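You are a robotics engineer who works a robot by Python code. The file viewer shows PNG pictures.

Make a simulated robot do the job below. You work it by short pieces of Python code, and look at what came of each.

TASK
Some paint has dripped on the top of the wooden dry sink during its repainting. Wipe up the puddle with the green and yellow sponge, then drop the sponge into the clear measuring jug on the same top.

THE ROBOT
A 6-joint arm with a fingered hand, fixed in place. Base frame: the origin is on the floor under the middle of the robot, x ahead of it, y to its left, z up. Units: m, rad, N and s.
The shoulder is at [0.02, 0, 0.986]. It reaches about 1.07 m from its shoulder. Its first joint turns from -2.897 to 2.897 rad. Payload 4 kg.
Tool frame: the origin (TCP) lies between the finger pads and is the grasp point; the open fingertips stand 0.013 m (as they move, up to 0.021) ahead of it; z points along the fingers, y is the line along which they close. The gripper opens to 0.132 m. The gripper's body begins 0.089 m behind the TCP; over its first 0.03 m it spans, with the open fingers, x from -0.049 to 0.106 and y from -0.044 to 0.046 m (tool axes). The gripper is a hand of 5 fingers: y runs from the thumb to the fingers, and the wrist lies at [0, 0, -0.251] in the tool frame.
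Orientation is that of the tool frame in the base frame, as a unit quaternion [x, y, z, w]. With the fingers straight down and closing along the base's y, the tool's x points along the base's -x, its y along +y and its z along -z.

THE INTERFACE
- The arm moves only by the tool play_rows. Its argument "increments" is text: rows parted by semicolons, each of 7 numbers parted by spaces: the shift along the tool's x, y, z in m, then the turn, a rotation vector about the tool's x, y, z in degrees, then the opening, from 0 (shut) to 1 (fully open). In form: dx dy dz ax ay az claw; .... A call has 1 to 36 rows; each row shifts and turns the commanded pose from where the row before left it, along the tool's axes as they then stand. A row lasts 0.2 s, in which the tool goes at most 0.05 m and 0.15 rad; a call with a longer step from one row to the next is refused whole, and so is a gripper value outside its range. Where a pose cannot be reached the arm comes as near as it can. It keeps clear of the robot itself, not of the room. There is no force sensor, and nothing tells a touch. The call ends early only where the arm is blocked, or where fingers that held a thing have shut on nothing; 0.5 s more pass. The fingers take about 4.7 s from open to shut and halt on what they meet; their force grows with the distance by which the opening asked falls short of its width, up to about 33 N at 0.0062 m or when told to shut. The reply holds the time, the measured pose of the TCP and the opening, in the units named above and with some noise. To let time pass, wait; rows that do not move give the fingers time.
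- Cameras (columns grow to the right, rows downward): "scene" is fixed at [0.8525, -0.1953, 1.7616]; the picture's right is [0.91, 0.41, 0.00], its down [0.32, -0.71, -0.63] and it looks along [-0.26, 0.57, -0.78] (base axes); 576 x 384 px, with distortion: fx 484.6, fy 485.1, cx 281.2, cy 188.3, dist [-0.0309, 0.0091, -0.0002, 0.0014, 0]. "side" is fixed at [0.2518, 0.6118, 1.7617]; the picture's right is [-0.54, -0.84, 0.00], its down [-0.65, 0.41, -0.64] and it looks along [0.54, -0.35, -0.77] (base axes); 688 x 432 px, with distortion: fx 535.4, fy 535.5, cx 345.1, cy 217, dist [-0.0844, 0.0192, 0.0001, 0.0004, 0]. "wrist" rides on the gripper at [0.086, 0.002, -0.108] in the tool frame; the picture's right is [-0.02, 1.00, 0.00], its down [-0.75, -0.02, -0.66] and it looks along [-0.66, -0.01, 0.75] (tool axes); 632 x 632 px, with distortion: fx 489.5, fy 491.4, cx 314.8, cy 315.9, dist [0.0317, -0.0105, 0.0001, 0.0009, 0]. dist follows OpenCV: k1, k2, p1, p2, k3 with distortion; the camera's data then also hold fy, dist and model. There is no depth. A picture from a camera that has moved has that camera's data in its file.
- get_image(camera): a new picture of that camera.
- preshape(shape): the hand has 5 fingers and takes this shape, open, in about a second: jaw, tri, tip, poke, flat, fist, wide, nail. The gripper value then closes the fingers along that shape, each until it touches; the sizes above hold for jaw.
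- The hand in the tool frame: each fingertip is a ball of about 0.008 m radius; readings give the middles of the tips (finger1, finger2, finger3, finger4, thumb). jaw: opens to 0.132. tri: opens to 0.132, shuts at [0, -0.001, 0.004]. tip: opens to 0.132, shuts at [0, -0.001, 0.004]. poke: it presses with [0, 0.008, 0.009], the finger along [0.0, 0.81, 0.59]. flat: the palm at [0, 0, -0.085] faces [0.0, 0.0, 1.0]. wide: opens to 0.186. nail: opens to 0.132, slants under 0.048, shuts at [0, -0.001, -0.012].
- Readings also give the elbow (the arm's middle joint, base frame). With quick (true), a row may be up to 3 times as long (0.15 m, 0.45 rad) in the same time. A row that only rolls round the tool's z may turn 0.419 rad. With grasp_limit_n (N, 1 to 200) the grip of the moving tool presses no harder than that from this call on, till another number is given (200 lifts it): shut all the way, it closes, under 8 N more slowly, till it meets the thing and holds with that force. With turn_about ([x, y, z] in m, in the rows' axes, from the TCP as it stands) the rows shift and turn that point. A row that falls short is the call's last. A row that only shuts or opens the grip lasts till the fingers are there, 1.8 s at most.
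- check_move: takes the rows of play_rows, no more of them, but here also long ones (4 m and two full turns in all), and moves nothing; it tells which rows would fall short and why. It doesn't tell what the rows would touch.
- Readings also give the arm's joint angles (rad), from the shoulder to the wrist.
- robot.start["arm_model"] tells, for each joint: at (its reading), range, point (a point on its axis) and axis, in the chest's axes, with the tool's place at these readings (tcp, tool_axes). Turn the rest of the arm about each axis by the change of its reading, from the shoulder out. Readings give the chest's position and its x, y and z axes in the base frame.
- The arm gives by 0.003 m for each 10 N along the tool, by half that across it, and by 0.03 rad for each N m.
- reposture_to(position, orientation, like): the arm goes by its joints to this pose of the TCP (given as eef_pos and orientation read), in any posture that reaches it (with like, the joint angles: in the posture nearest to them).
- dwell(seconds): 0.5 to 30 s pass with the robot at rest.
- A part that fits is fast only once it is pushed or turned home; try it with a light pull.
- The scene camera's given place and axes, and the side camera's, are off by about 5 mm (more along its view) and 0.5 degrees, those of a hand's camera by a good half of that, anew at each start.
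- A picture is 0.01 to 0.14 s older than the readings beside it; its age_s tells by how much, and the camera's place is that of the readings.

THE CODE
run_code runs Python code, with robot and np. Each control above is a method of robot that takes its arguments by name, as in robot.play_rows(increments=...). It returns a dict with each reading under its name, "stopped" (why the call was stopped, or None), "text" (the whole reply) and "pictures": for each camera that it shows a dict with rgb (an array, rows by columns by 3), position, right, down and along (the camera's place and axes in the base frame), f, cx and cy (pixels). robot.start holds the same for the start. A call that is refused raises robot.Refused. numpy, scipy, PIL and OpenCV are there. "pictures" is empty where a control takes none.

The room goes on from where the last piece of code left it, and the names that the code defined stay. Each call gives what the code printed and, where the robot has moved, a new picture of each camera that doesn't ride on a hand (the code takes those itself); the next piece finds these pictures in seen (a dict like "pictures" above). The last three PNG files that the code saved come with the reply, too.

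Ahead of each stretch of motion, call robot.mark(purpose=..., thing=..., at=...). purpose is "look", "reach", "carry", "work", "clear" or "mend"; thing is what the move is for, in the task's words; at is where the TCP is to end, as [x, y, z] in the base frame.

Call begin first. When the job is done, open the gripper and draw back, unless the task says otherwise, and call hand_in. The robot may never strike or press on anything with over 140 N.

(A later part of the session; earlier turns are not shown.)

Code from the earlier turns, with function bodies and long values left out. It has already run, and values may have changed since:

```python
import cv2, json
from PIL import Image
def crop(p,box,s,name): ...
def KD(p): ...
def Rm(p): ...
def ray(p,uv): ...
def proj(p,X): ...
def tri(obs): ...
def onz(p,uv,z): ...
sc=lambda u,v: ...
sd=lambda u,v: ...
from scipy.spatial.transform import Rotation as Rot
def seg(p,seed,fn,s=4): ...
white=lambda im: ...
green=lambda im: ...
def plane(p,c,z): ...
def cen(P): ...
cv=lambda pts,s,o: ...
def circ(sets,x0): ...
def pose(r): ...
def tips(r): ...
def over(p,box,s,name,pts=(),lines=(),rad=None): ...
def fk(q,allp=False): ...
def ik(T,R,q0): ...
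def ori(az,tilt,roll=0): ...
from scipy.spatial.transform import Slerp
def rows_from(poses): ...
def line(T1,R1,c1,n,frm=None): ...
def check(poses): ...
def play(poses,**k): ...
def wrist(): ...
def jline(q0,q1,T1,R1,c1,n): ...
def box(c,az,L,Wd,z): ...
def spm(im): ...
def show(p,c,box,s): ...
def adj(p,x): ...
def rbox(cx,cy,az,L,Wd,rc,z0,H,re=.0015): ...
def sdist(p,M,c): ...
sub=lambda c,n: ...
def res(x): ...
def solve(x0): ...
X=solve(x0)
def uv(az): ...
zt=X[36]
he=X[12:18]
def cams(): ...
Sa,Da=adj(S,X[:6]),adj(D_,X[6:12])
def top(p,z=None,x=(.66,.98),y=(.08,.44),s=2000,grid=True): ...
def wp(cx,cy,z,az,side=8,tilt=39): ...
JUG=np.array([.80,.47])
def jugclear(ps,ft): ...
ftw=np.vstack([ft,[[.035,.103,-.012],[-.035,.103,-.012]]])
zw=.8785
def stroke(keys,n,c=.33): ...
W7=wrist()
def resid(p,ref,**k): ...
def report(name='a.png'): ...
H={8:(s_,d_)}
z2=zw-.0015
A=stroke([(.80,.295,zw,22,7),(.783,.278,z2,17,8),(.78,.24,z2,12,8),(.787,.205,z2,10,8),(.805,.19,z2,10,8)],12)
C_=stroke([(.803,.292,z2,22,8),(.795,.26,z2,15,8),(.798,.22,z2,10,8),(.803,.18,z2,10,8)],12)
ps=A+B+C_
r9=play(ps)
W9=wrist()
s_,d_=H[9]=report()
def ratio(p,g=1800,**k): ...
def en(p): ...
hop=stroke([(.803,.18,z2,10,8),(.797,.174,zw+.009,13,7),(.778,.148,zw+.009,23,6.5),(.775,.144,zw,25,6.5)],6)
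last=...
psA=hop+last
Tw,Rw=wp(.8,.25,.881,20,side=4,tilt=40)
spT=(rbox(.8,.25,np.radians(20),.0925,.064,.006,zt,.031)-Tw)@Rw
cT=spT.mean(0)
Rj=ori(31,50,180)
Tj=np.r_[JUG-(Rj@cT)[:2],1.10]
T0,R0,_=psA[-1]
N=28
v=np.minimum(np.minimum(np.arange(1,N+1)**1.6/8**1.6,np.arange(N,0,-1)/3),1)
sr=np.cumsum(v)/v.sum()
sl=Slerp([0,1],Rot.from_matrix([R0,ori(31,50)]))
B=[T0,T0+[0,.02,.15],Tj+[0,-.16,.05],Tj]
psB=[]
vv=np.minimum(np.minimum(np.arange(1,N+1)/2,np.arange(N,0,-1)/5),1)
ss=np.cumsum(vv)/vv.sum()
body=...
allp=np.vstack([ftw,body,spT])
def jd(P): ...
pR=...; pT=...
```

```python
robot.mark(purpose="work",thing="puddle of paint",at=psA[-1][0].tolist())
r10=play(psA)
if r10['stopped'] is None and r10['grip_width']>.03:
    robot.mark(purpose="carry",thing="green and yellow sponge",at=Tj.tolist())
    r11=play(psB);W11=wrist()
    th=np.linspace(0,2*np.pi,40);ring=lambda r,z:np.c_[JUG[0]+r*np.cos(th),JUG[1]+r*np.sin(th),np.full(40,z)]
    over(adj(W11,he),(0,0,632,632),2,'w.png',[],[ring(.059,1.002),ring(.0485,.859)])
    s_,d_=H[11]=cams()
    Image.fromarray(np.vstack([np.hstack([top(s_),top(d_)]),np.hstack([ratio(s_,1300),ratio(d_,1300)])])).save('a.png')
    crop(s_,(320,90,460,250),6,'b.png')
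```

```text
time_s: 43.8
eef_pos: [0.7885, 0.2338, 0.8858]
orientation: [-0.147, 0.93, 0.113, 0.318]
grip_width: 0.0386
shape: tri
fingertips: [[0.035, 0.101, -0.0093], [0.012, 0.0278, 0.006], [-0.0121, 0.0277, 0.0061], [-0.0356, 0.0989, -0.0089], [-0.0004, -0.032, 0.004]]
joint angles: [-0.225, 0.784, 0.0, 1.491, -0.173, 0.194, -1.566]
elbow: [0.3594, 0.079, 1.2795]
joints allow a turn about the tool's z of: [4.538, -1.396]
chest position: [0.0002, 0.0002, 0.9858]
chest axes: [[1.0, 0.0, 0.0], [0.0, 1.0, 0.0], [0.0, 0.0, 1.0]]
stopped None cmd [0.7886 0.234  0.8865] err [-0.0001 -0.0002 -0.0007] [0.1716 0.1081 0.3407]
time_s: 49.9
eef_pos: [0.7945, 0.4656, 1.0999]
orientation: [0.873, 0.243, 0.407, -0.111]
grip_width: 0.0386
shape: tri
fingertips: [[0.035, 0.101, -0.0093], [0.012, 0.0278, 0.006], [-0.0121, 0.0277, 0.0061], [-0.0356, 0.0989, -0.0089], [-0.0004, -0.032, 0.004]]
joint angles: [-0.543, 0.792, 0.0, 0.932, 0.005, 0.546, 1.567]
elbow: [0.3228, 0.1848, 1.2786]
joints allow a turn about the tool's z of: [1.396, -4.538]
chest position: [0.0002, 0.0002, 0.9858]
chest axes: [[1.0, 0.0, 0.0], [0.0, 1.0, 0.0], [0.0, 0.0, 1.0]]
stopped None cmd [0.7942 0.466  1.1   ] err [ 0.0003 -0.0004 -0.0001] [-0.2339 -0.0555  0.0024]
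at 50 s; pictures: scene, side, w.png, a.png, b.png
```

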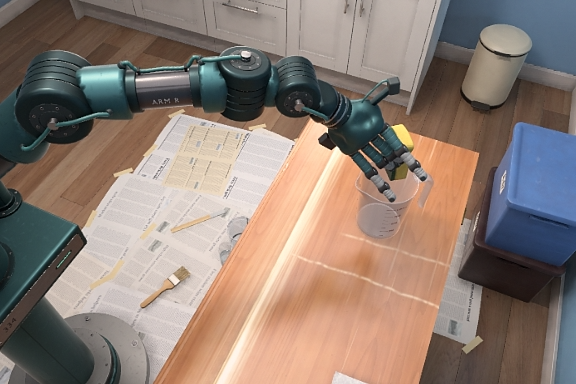

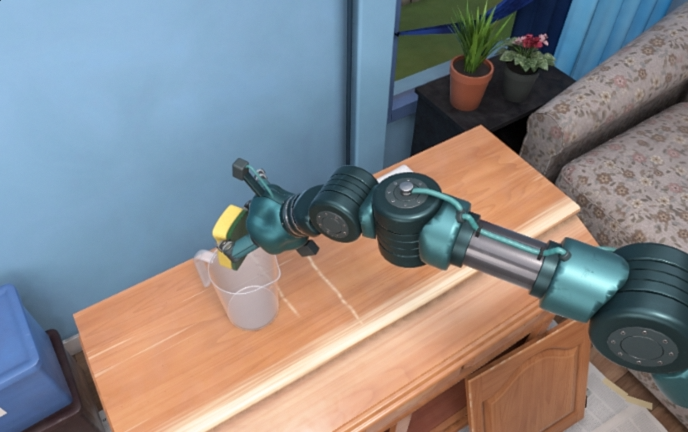

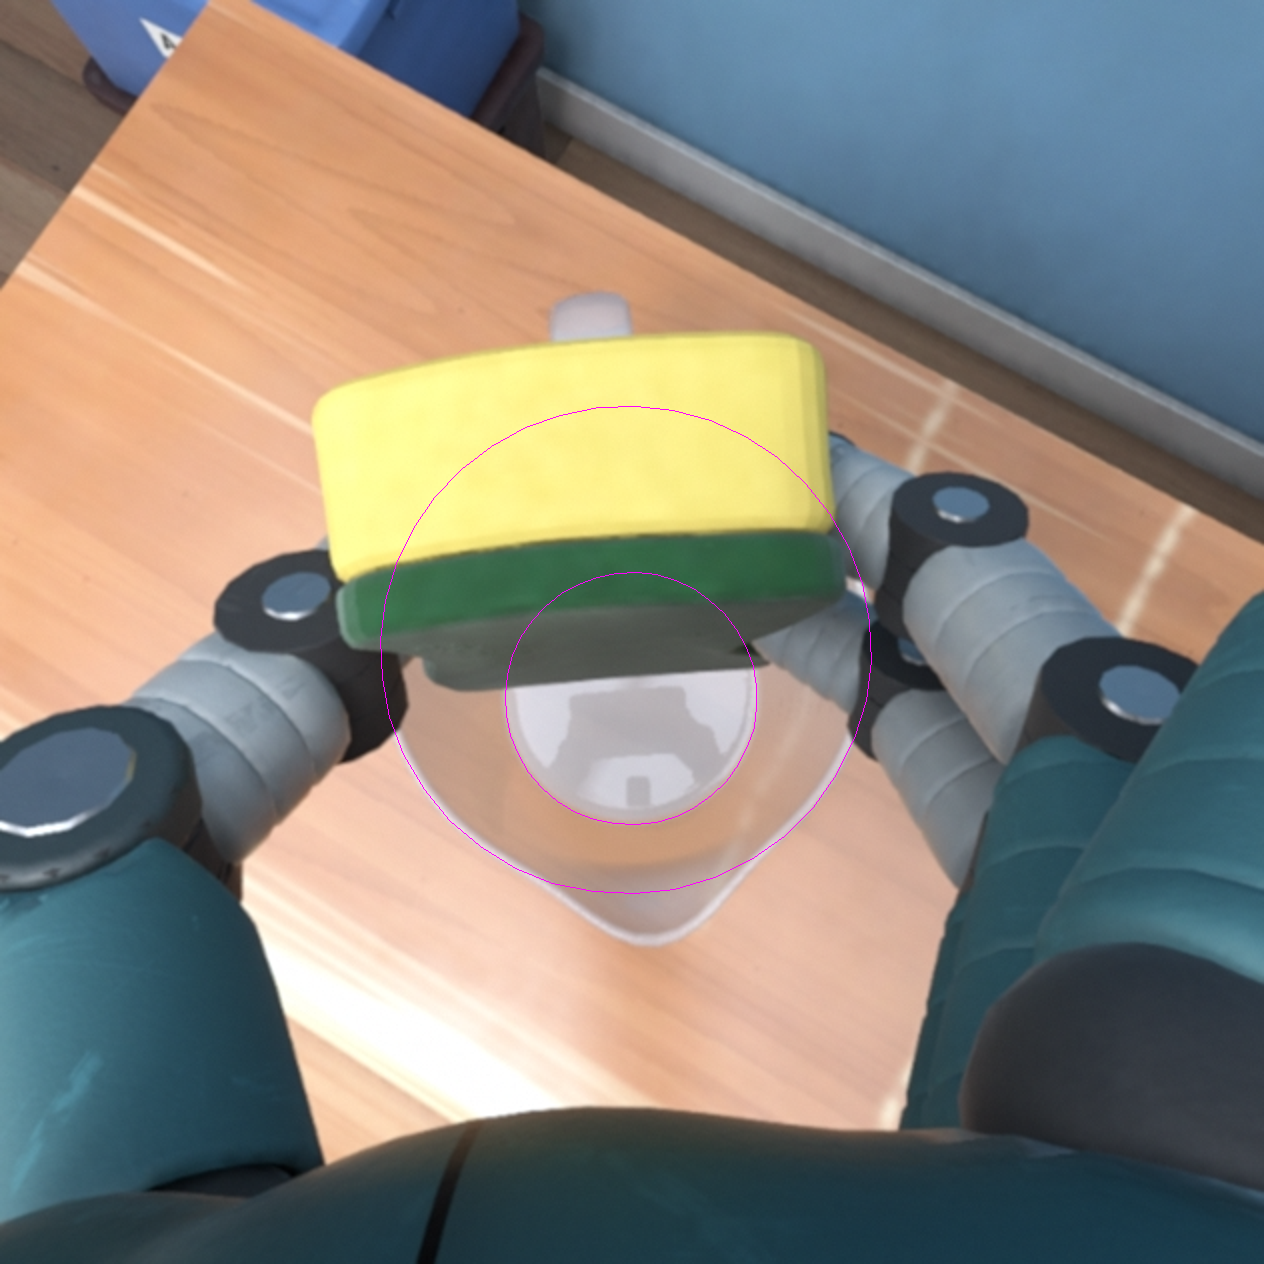

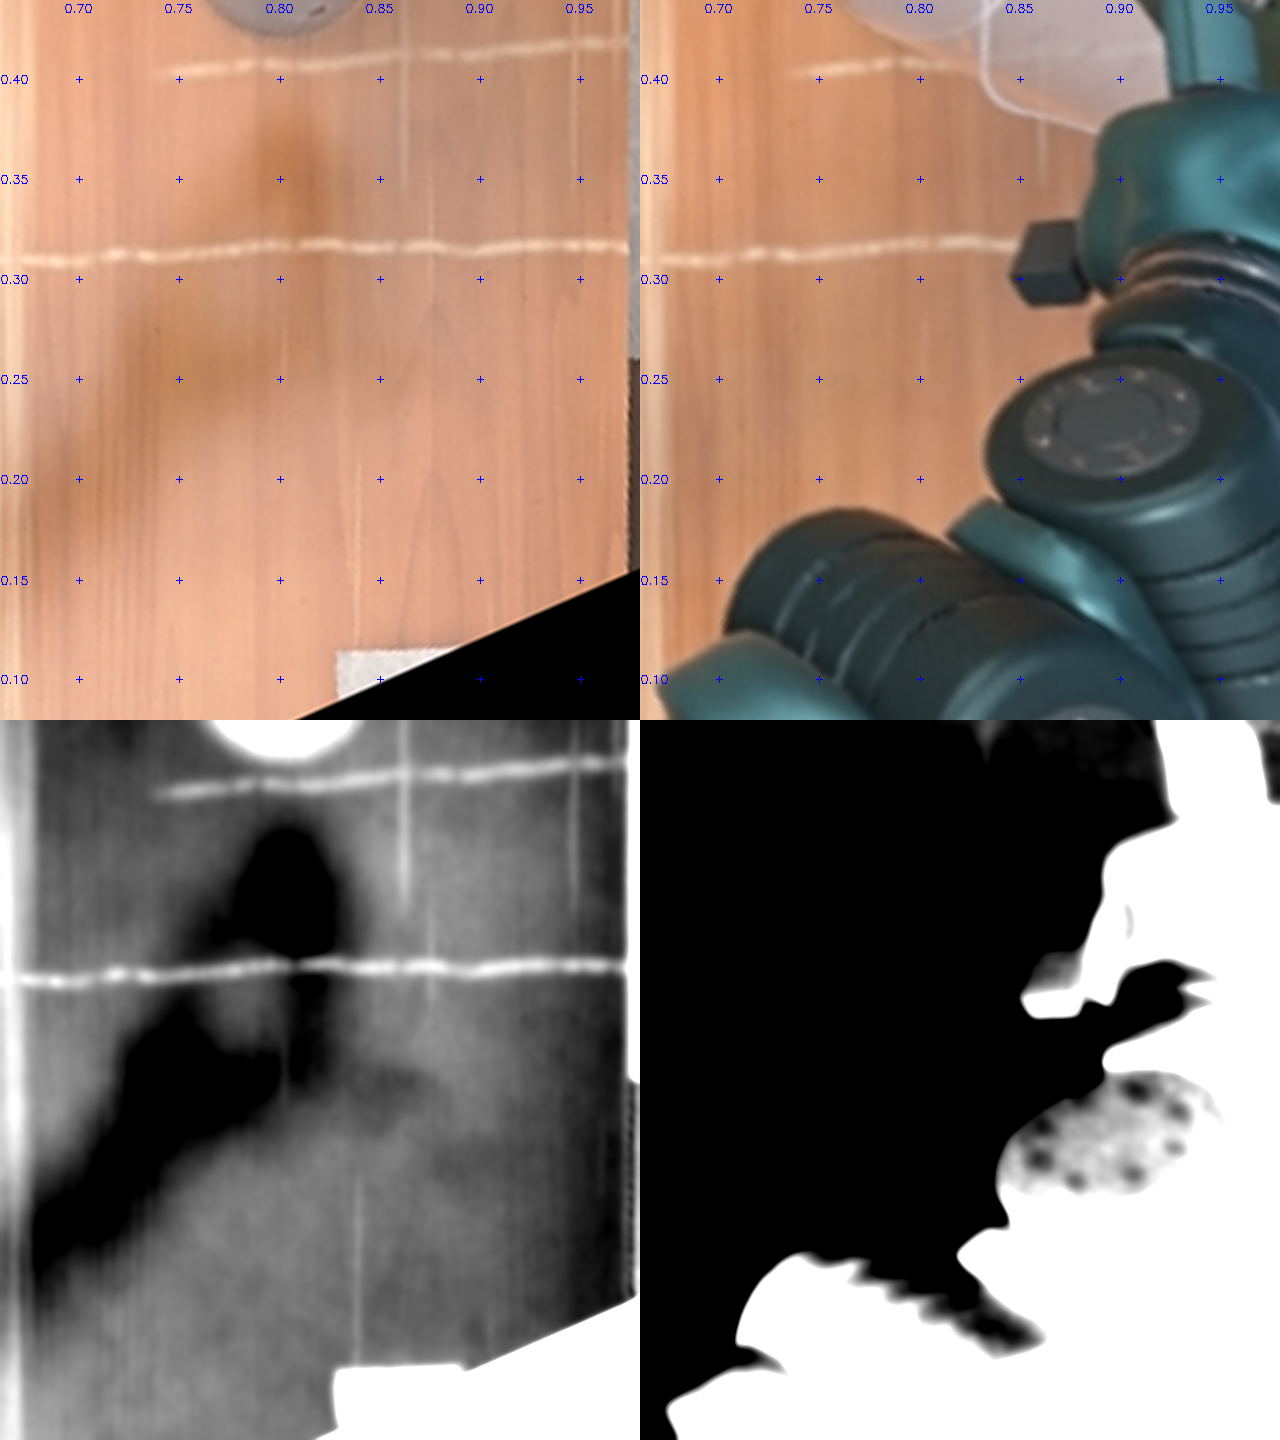

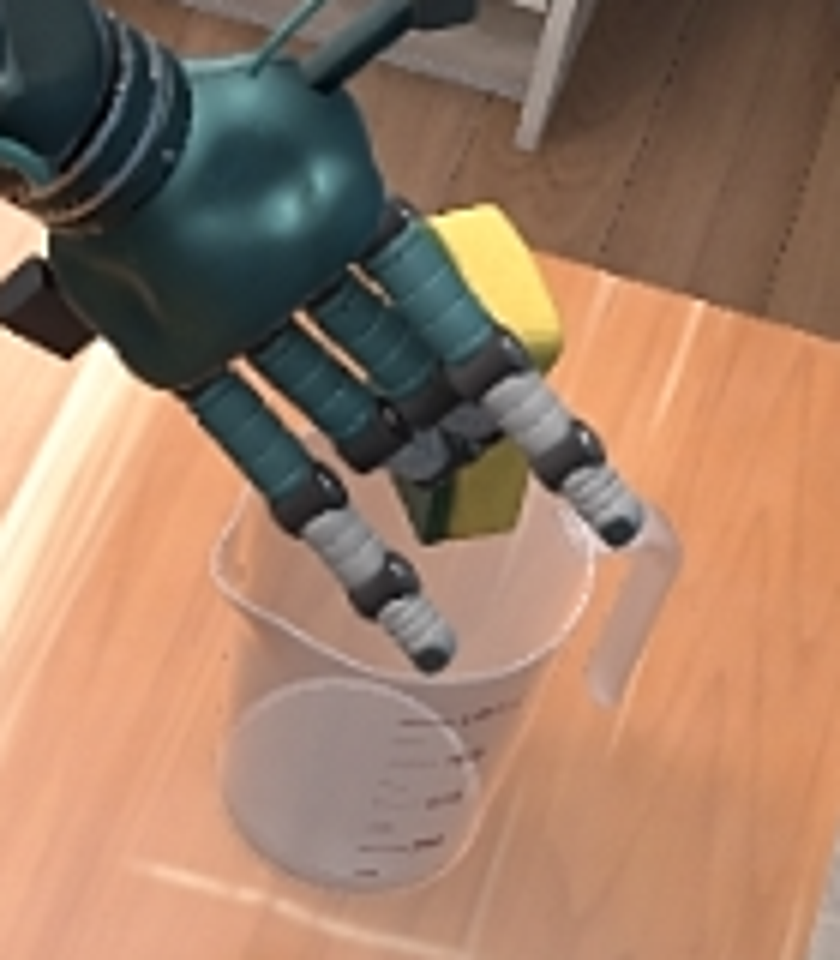

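```python
Td=Tj+Rj[:,1]*.004-uv(31)*.004;Td[2]=1.036
robot.mark(purpose="carry",thing="green and yellow sponge",at=Td.tolist())
r12=play(line(Td,Rj,.33,5))
if r12['stopped'] is None:
    robot.mark(purpose="clear",thing="green and yellow sponge",at=Td.tolist())
    r13=play([(Td,Rj,.68)]);W13=wrist()
    over(adj(W13,he),(0,0,632,632),2,'w.png',[],[ring(.059,1.002),ring(.0485,.859)])
    s_,d_=cams();crop(s_,(320,90,460,250),6,'b.png');crop(d_,(180,190,320,340),6,'a.png')
```

```text
time_s: 51.4
eef_pos: [0.7931, 0.4607, 1.0365]
orientation: [0.873, 0.243, 0.407, -0.11]
grip_width: 0.0386
shape: tri
fingertips: [[0.035, 0.101, -0.0093], [0.012, 0.0278, 0.006], [-0.0121, 0.0277, 0.0061], [-0.0356, 0.0989, -0.0089], [-0.0004, -0.032, 0.004]]
joint angles: [-0.536, 0.806, 0.0, 1.086, 0.0, 0.379, 1.564]
elbow: [0.3281, 0.1824, 1.2695]
joints allow a turn about the tool's z of: [1.396, -4.538]
chest position: [0.0002, 0.0002, 0.9858]
chest axes: [[1.0, 0.0, 0.0], [0.0, 1.0, 0.0], [0.0, 0.0, 1.0]]
stopped None cmd [0.7929 0.4605 1.036 ] err [0.0002 0.0002 0.0005] [-0.3341 -0.0833 -0.0443]
time_s: 52.6
eef_pos: [0.7931, 0.4608, 1.0369]
orientation: [0.873, 0.243, 0.407, -0.11]
grip_width: 0.0902
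shape: tri
fingertips: [[0.0348, 0.1022, -0.0119], [0.0124, 0.0527, 0.0058], [-0.0121, 0.0533, 0.0066], [-0.035, 0.1017, -0.0113], [0.0001, -0.0554, 0.002]]
joint angles: [-0.538, 0.806, 0.0, 1.084, 0.0, 0.379, 1.564]
elbow: [0.3281, 0.1824, 1.2695]
joints allow a turn about the tool's z of: [1.396, -4.538]
chest position: [0.0002, 0.0002, 0.9858]
chest axes: [[1.0, 0.0, 0.0], [0.0, 1.0, 0.0], [0.0, 0.0, 1.0]]
stopped None cmd [0.7929 0.4605 1.036 ] err [0.0002 0.0003 0.0009] [-0.3341 -0.0833 -0.0443]
at 53 s; pictures: scene, side, w.png, b.png, a.png
```

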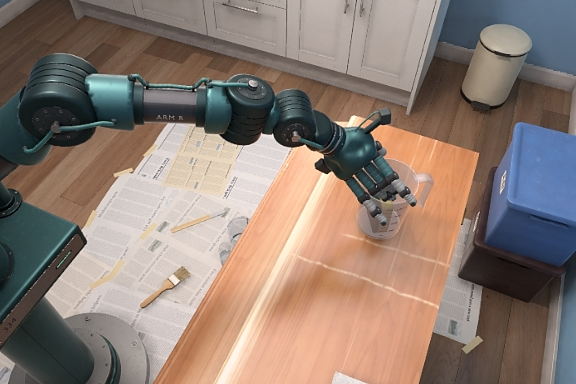

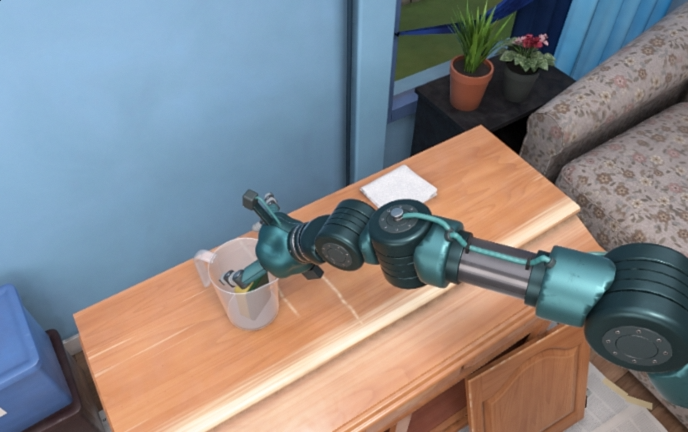

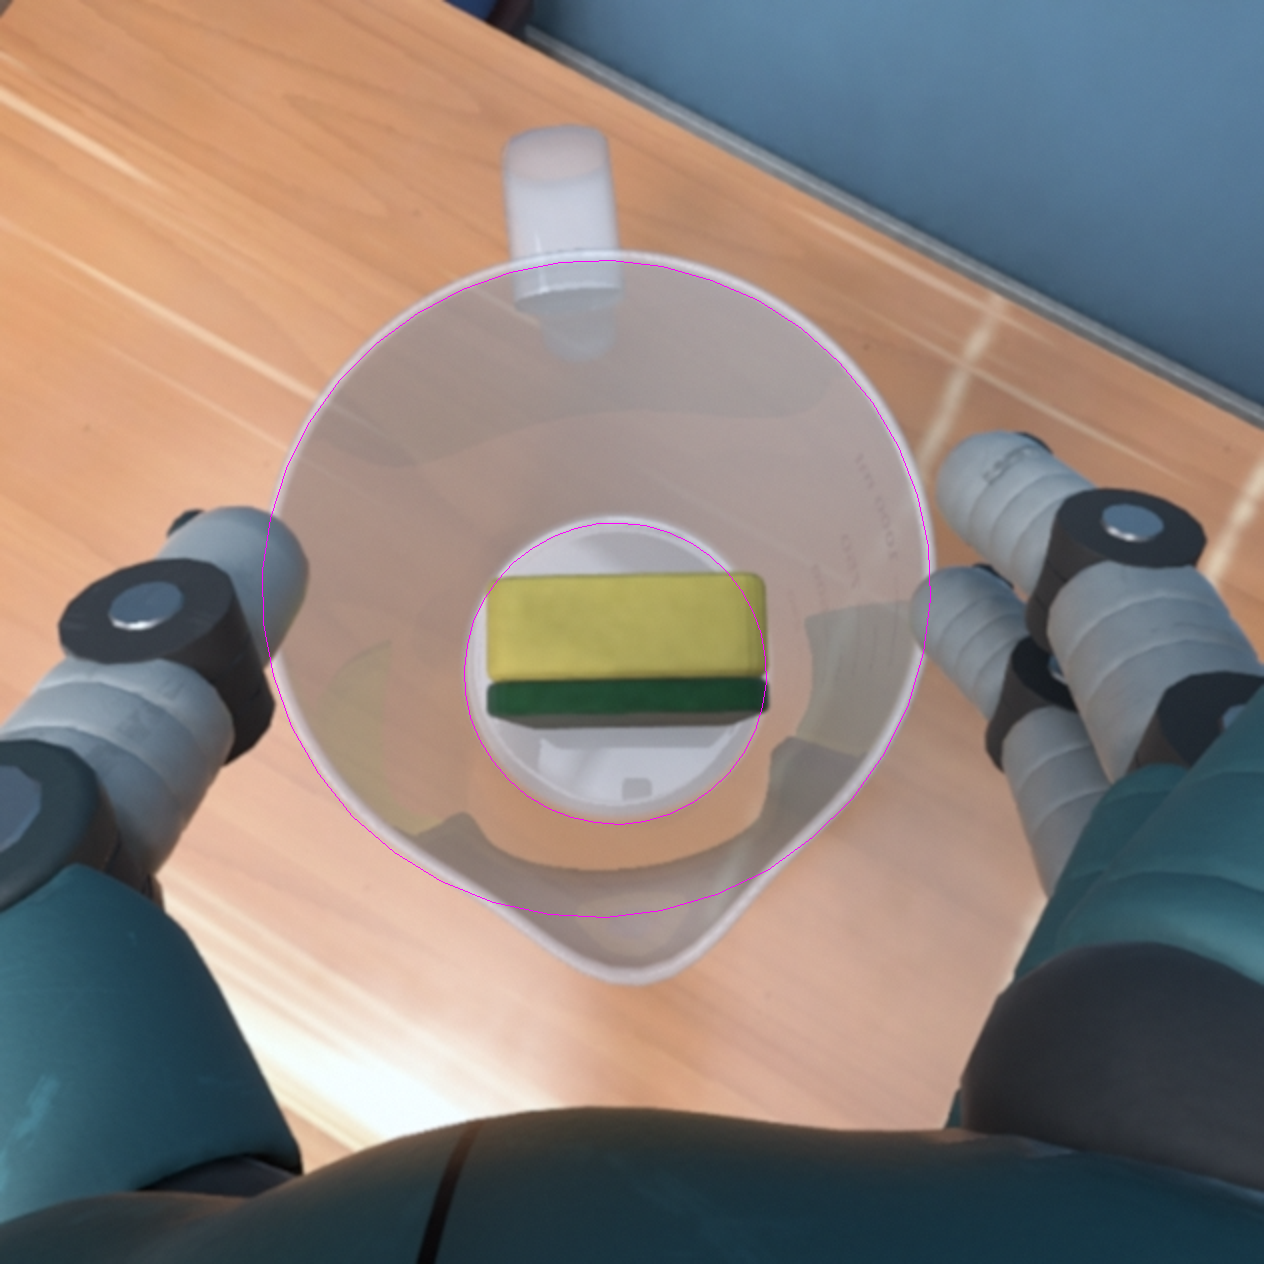

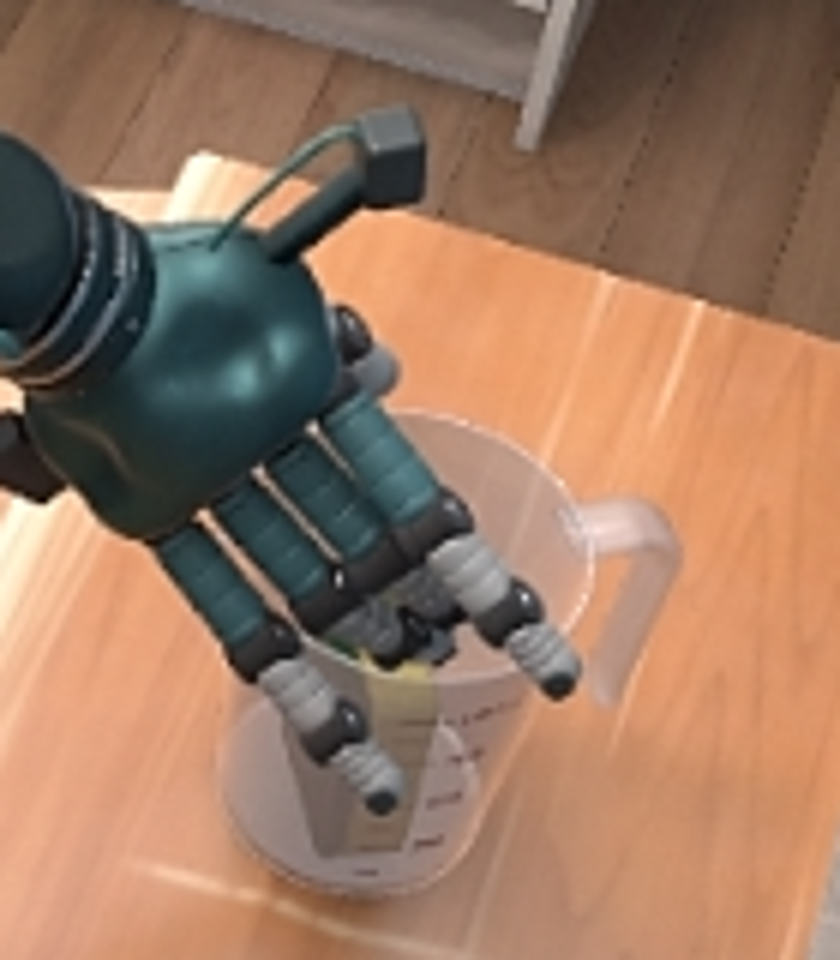

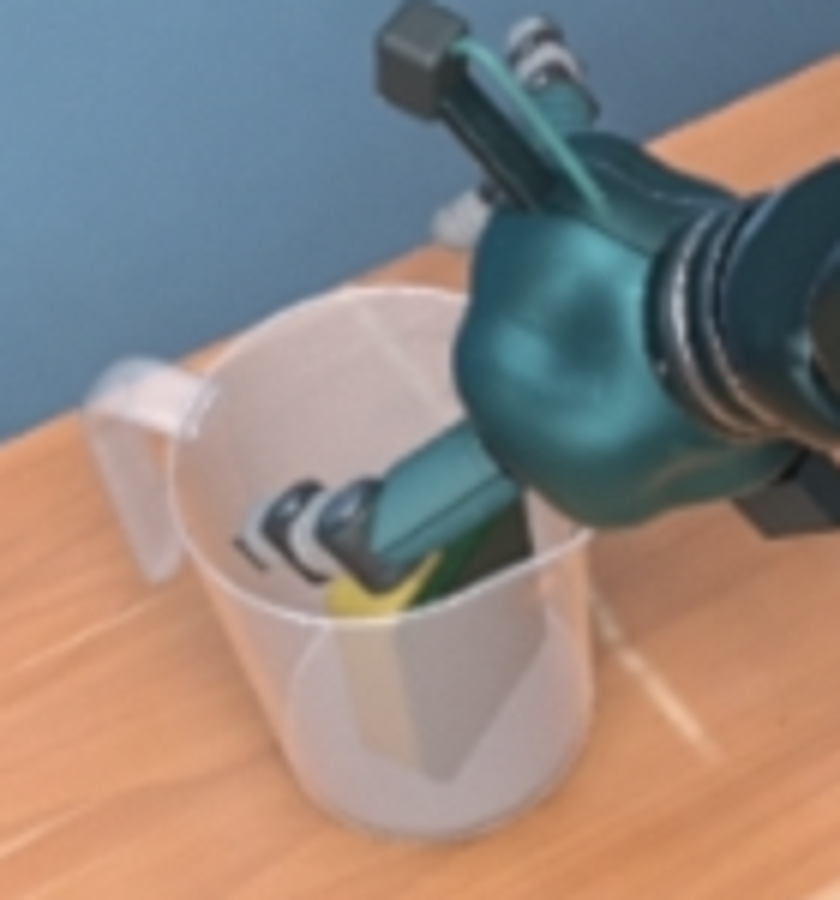

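```python
Te=Td-uv(31)*.14+[0,0,.15]
ps=line(Te,Rj,1.0,9);ck=robot.check_move(increments=rows_from(ps)[0])['text'];print(ck)
if 'every row' in ck:
    robot.mark(purpose="clear",thing="clear measuring jug",at=Te.tolist())
    r14=play(ps);W14=wrist();Image.fromarray(W14['rgb']).save('w.png')
    s_,d_=cams();crop(s_,(290,140,480,384),5,'b.png')
    Image.fromarray(np.hstack([top(Sa),top(s_),ratio(s_,1300)])).save('a.png')
```

```text
every row is in reach
fingertips at the last pose, as now bent (base frame): [[0.737, 0.308, 1.221], [0.711, 0.349, 1.192], [0.698, 0.341, 1.173], [0.699, 0.285, 1.167], [0.647, 0.437, 1.184]]
time_s: 54.9
eef_pos: [0.6731, 0.3883, 1.1847]
orientation: [0.873, 0.243, 0.407, -0.11]
grip_width: 0.1319
shape: tri
fingertips: [[0.0348, 0.1022, -0.0119], [0.0124, 0.0738, 0.005], [-0.0125, 0.0745, 0.0061], [-0.035, 0.1017, -0.0113], [0.0003, -0.077, 0.0029]]
joint angles: [-0.536, 0.391, 0.0, 1.414, -0.002, 0.464, 1.564]
elbow: [0.2016, 0.106, 1.3923]
joints allow a turn about the tool's z of: [1.396, -4.538]
chest position: [0.0002, 0.0002, 0.9858]
chest axes: [[1.0, 0.0, 0.0], [0.0, 1.0, 0.0], [0.0, 0.0, 1.0]]
stopped None cmd [0.6729 0.3884 1.186 ] err [ 0.0002 -0.0001 -0.0013] [-0.3341 -0.0833 -0.0443]
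at 55 s; pictures: scene, side, w.png, b.png, a.png
```

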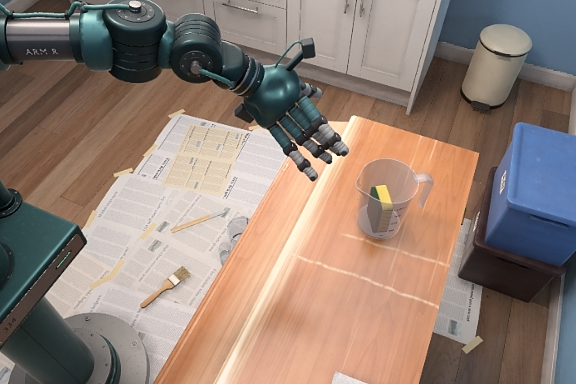

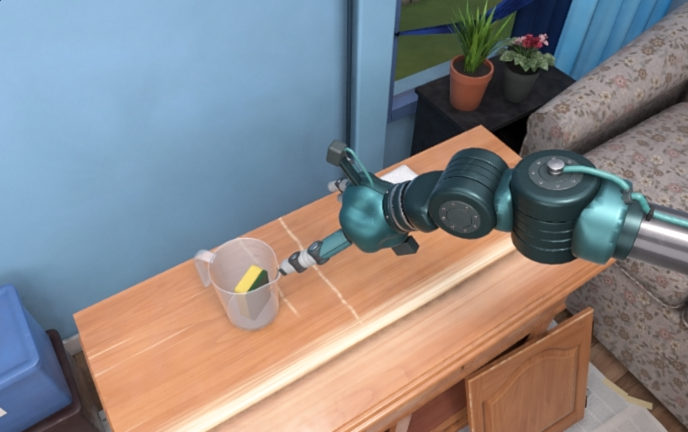

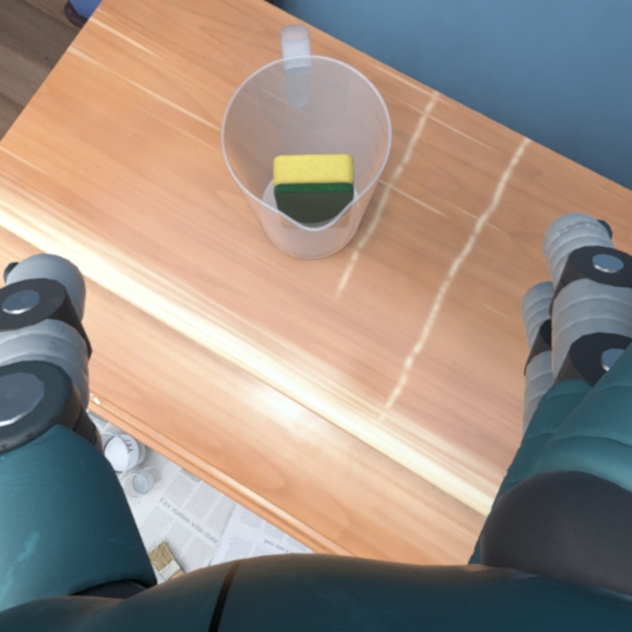

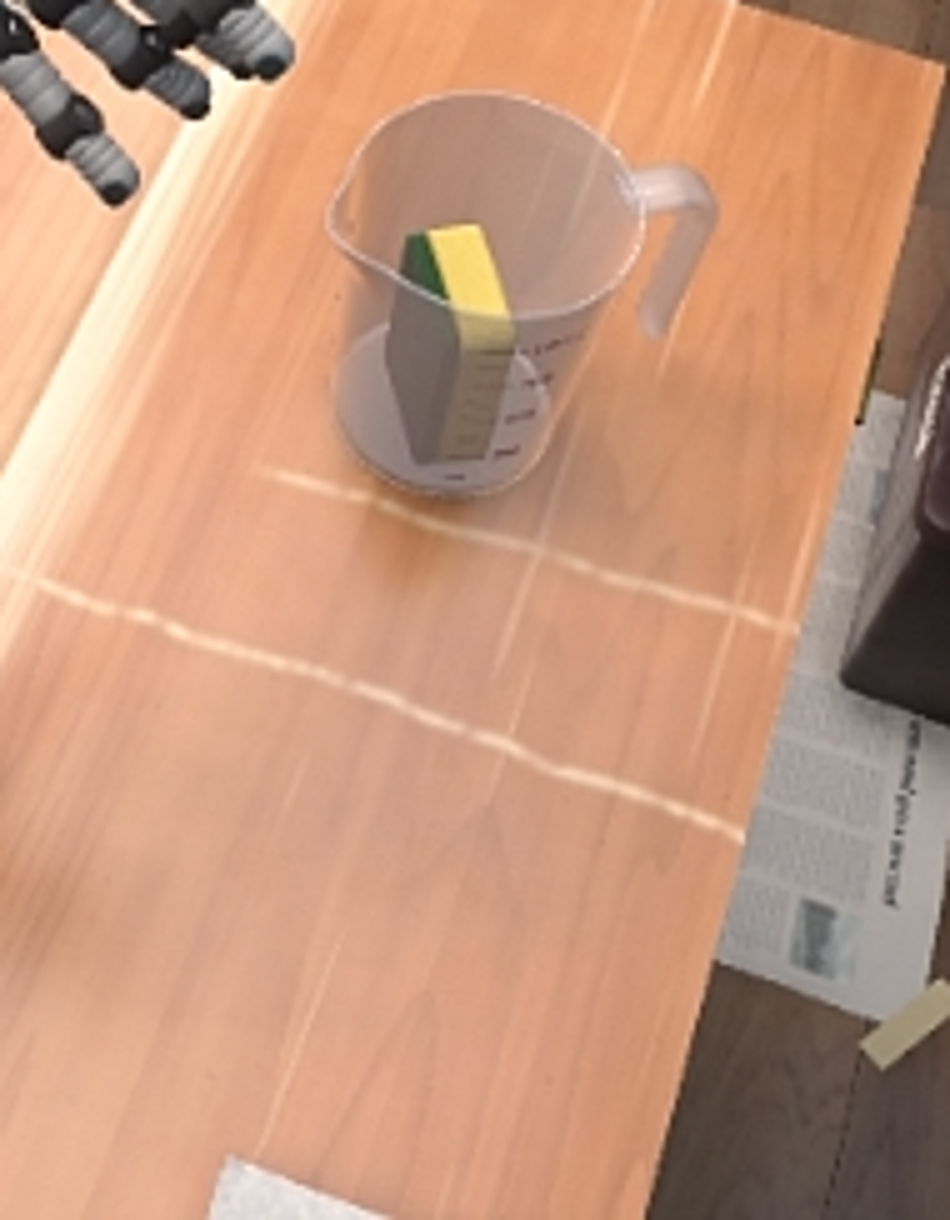

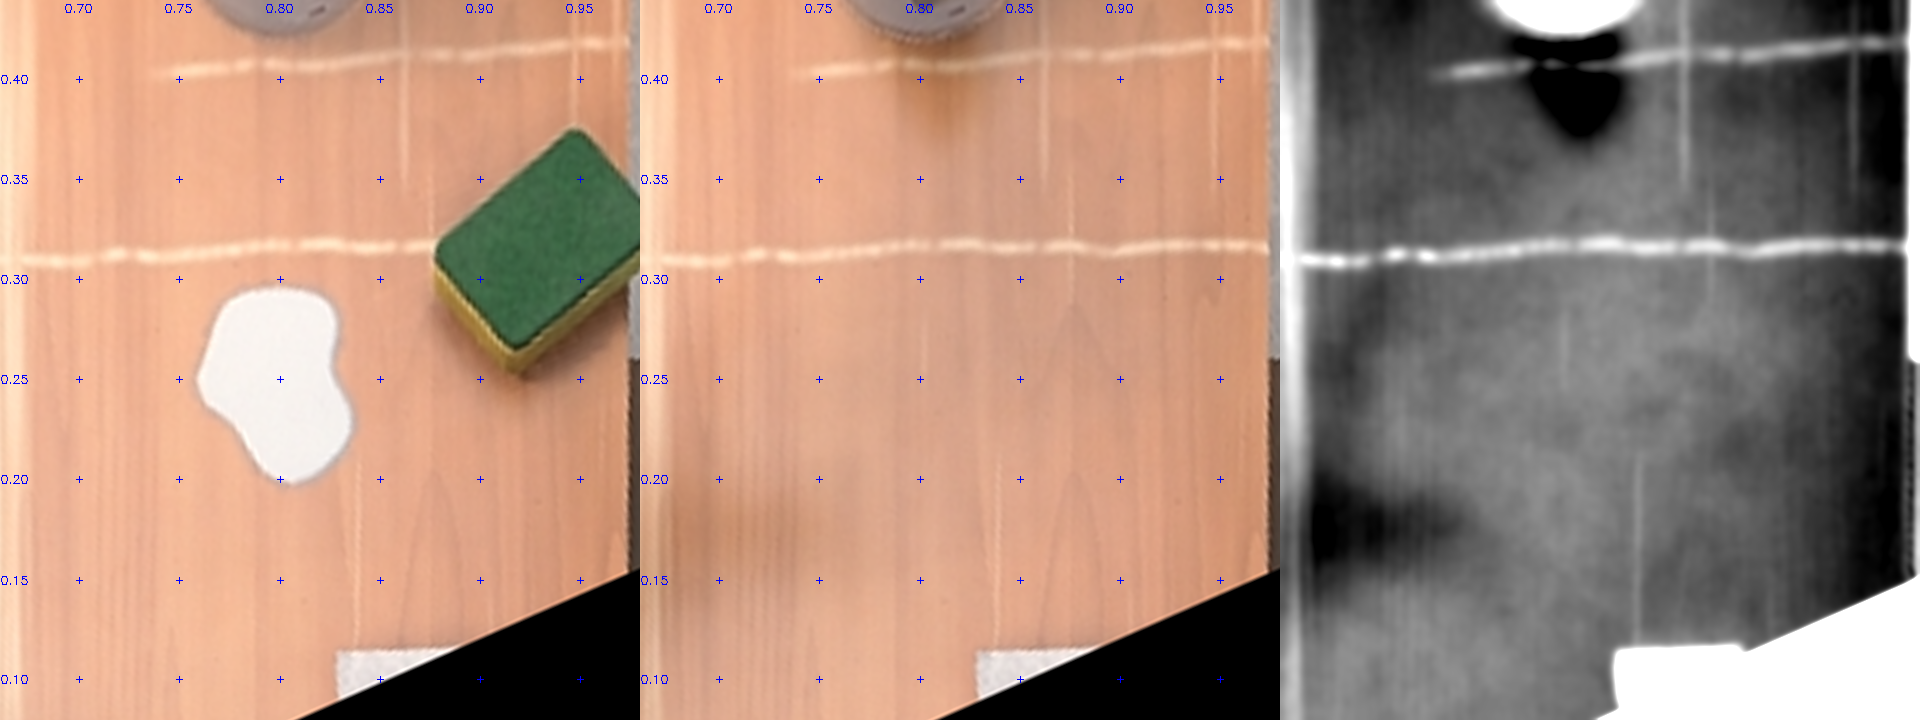

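Request:
hand_in()

```text
Handed in.
```

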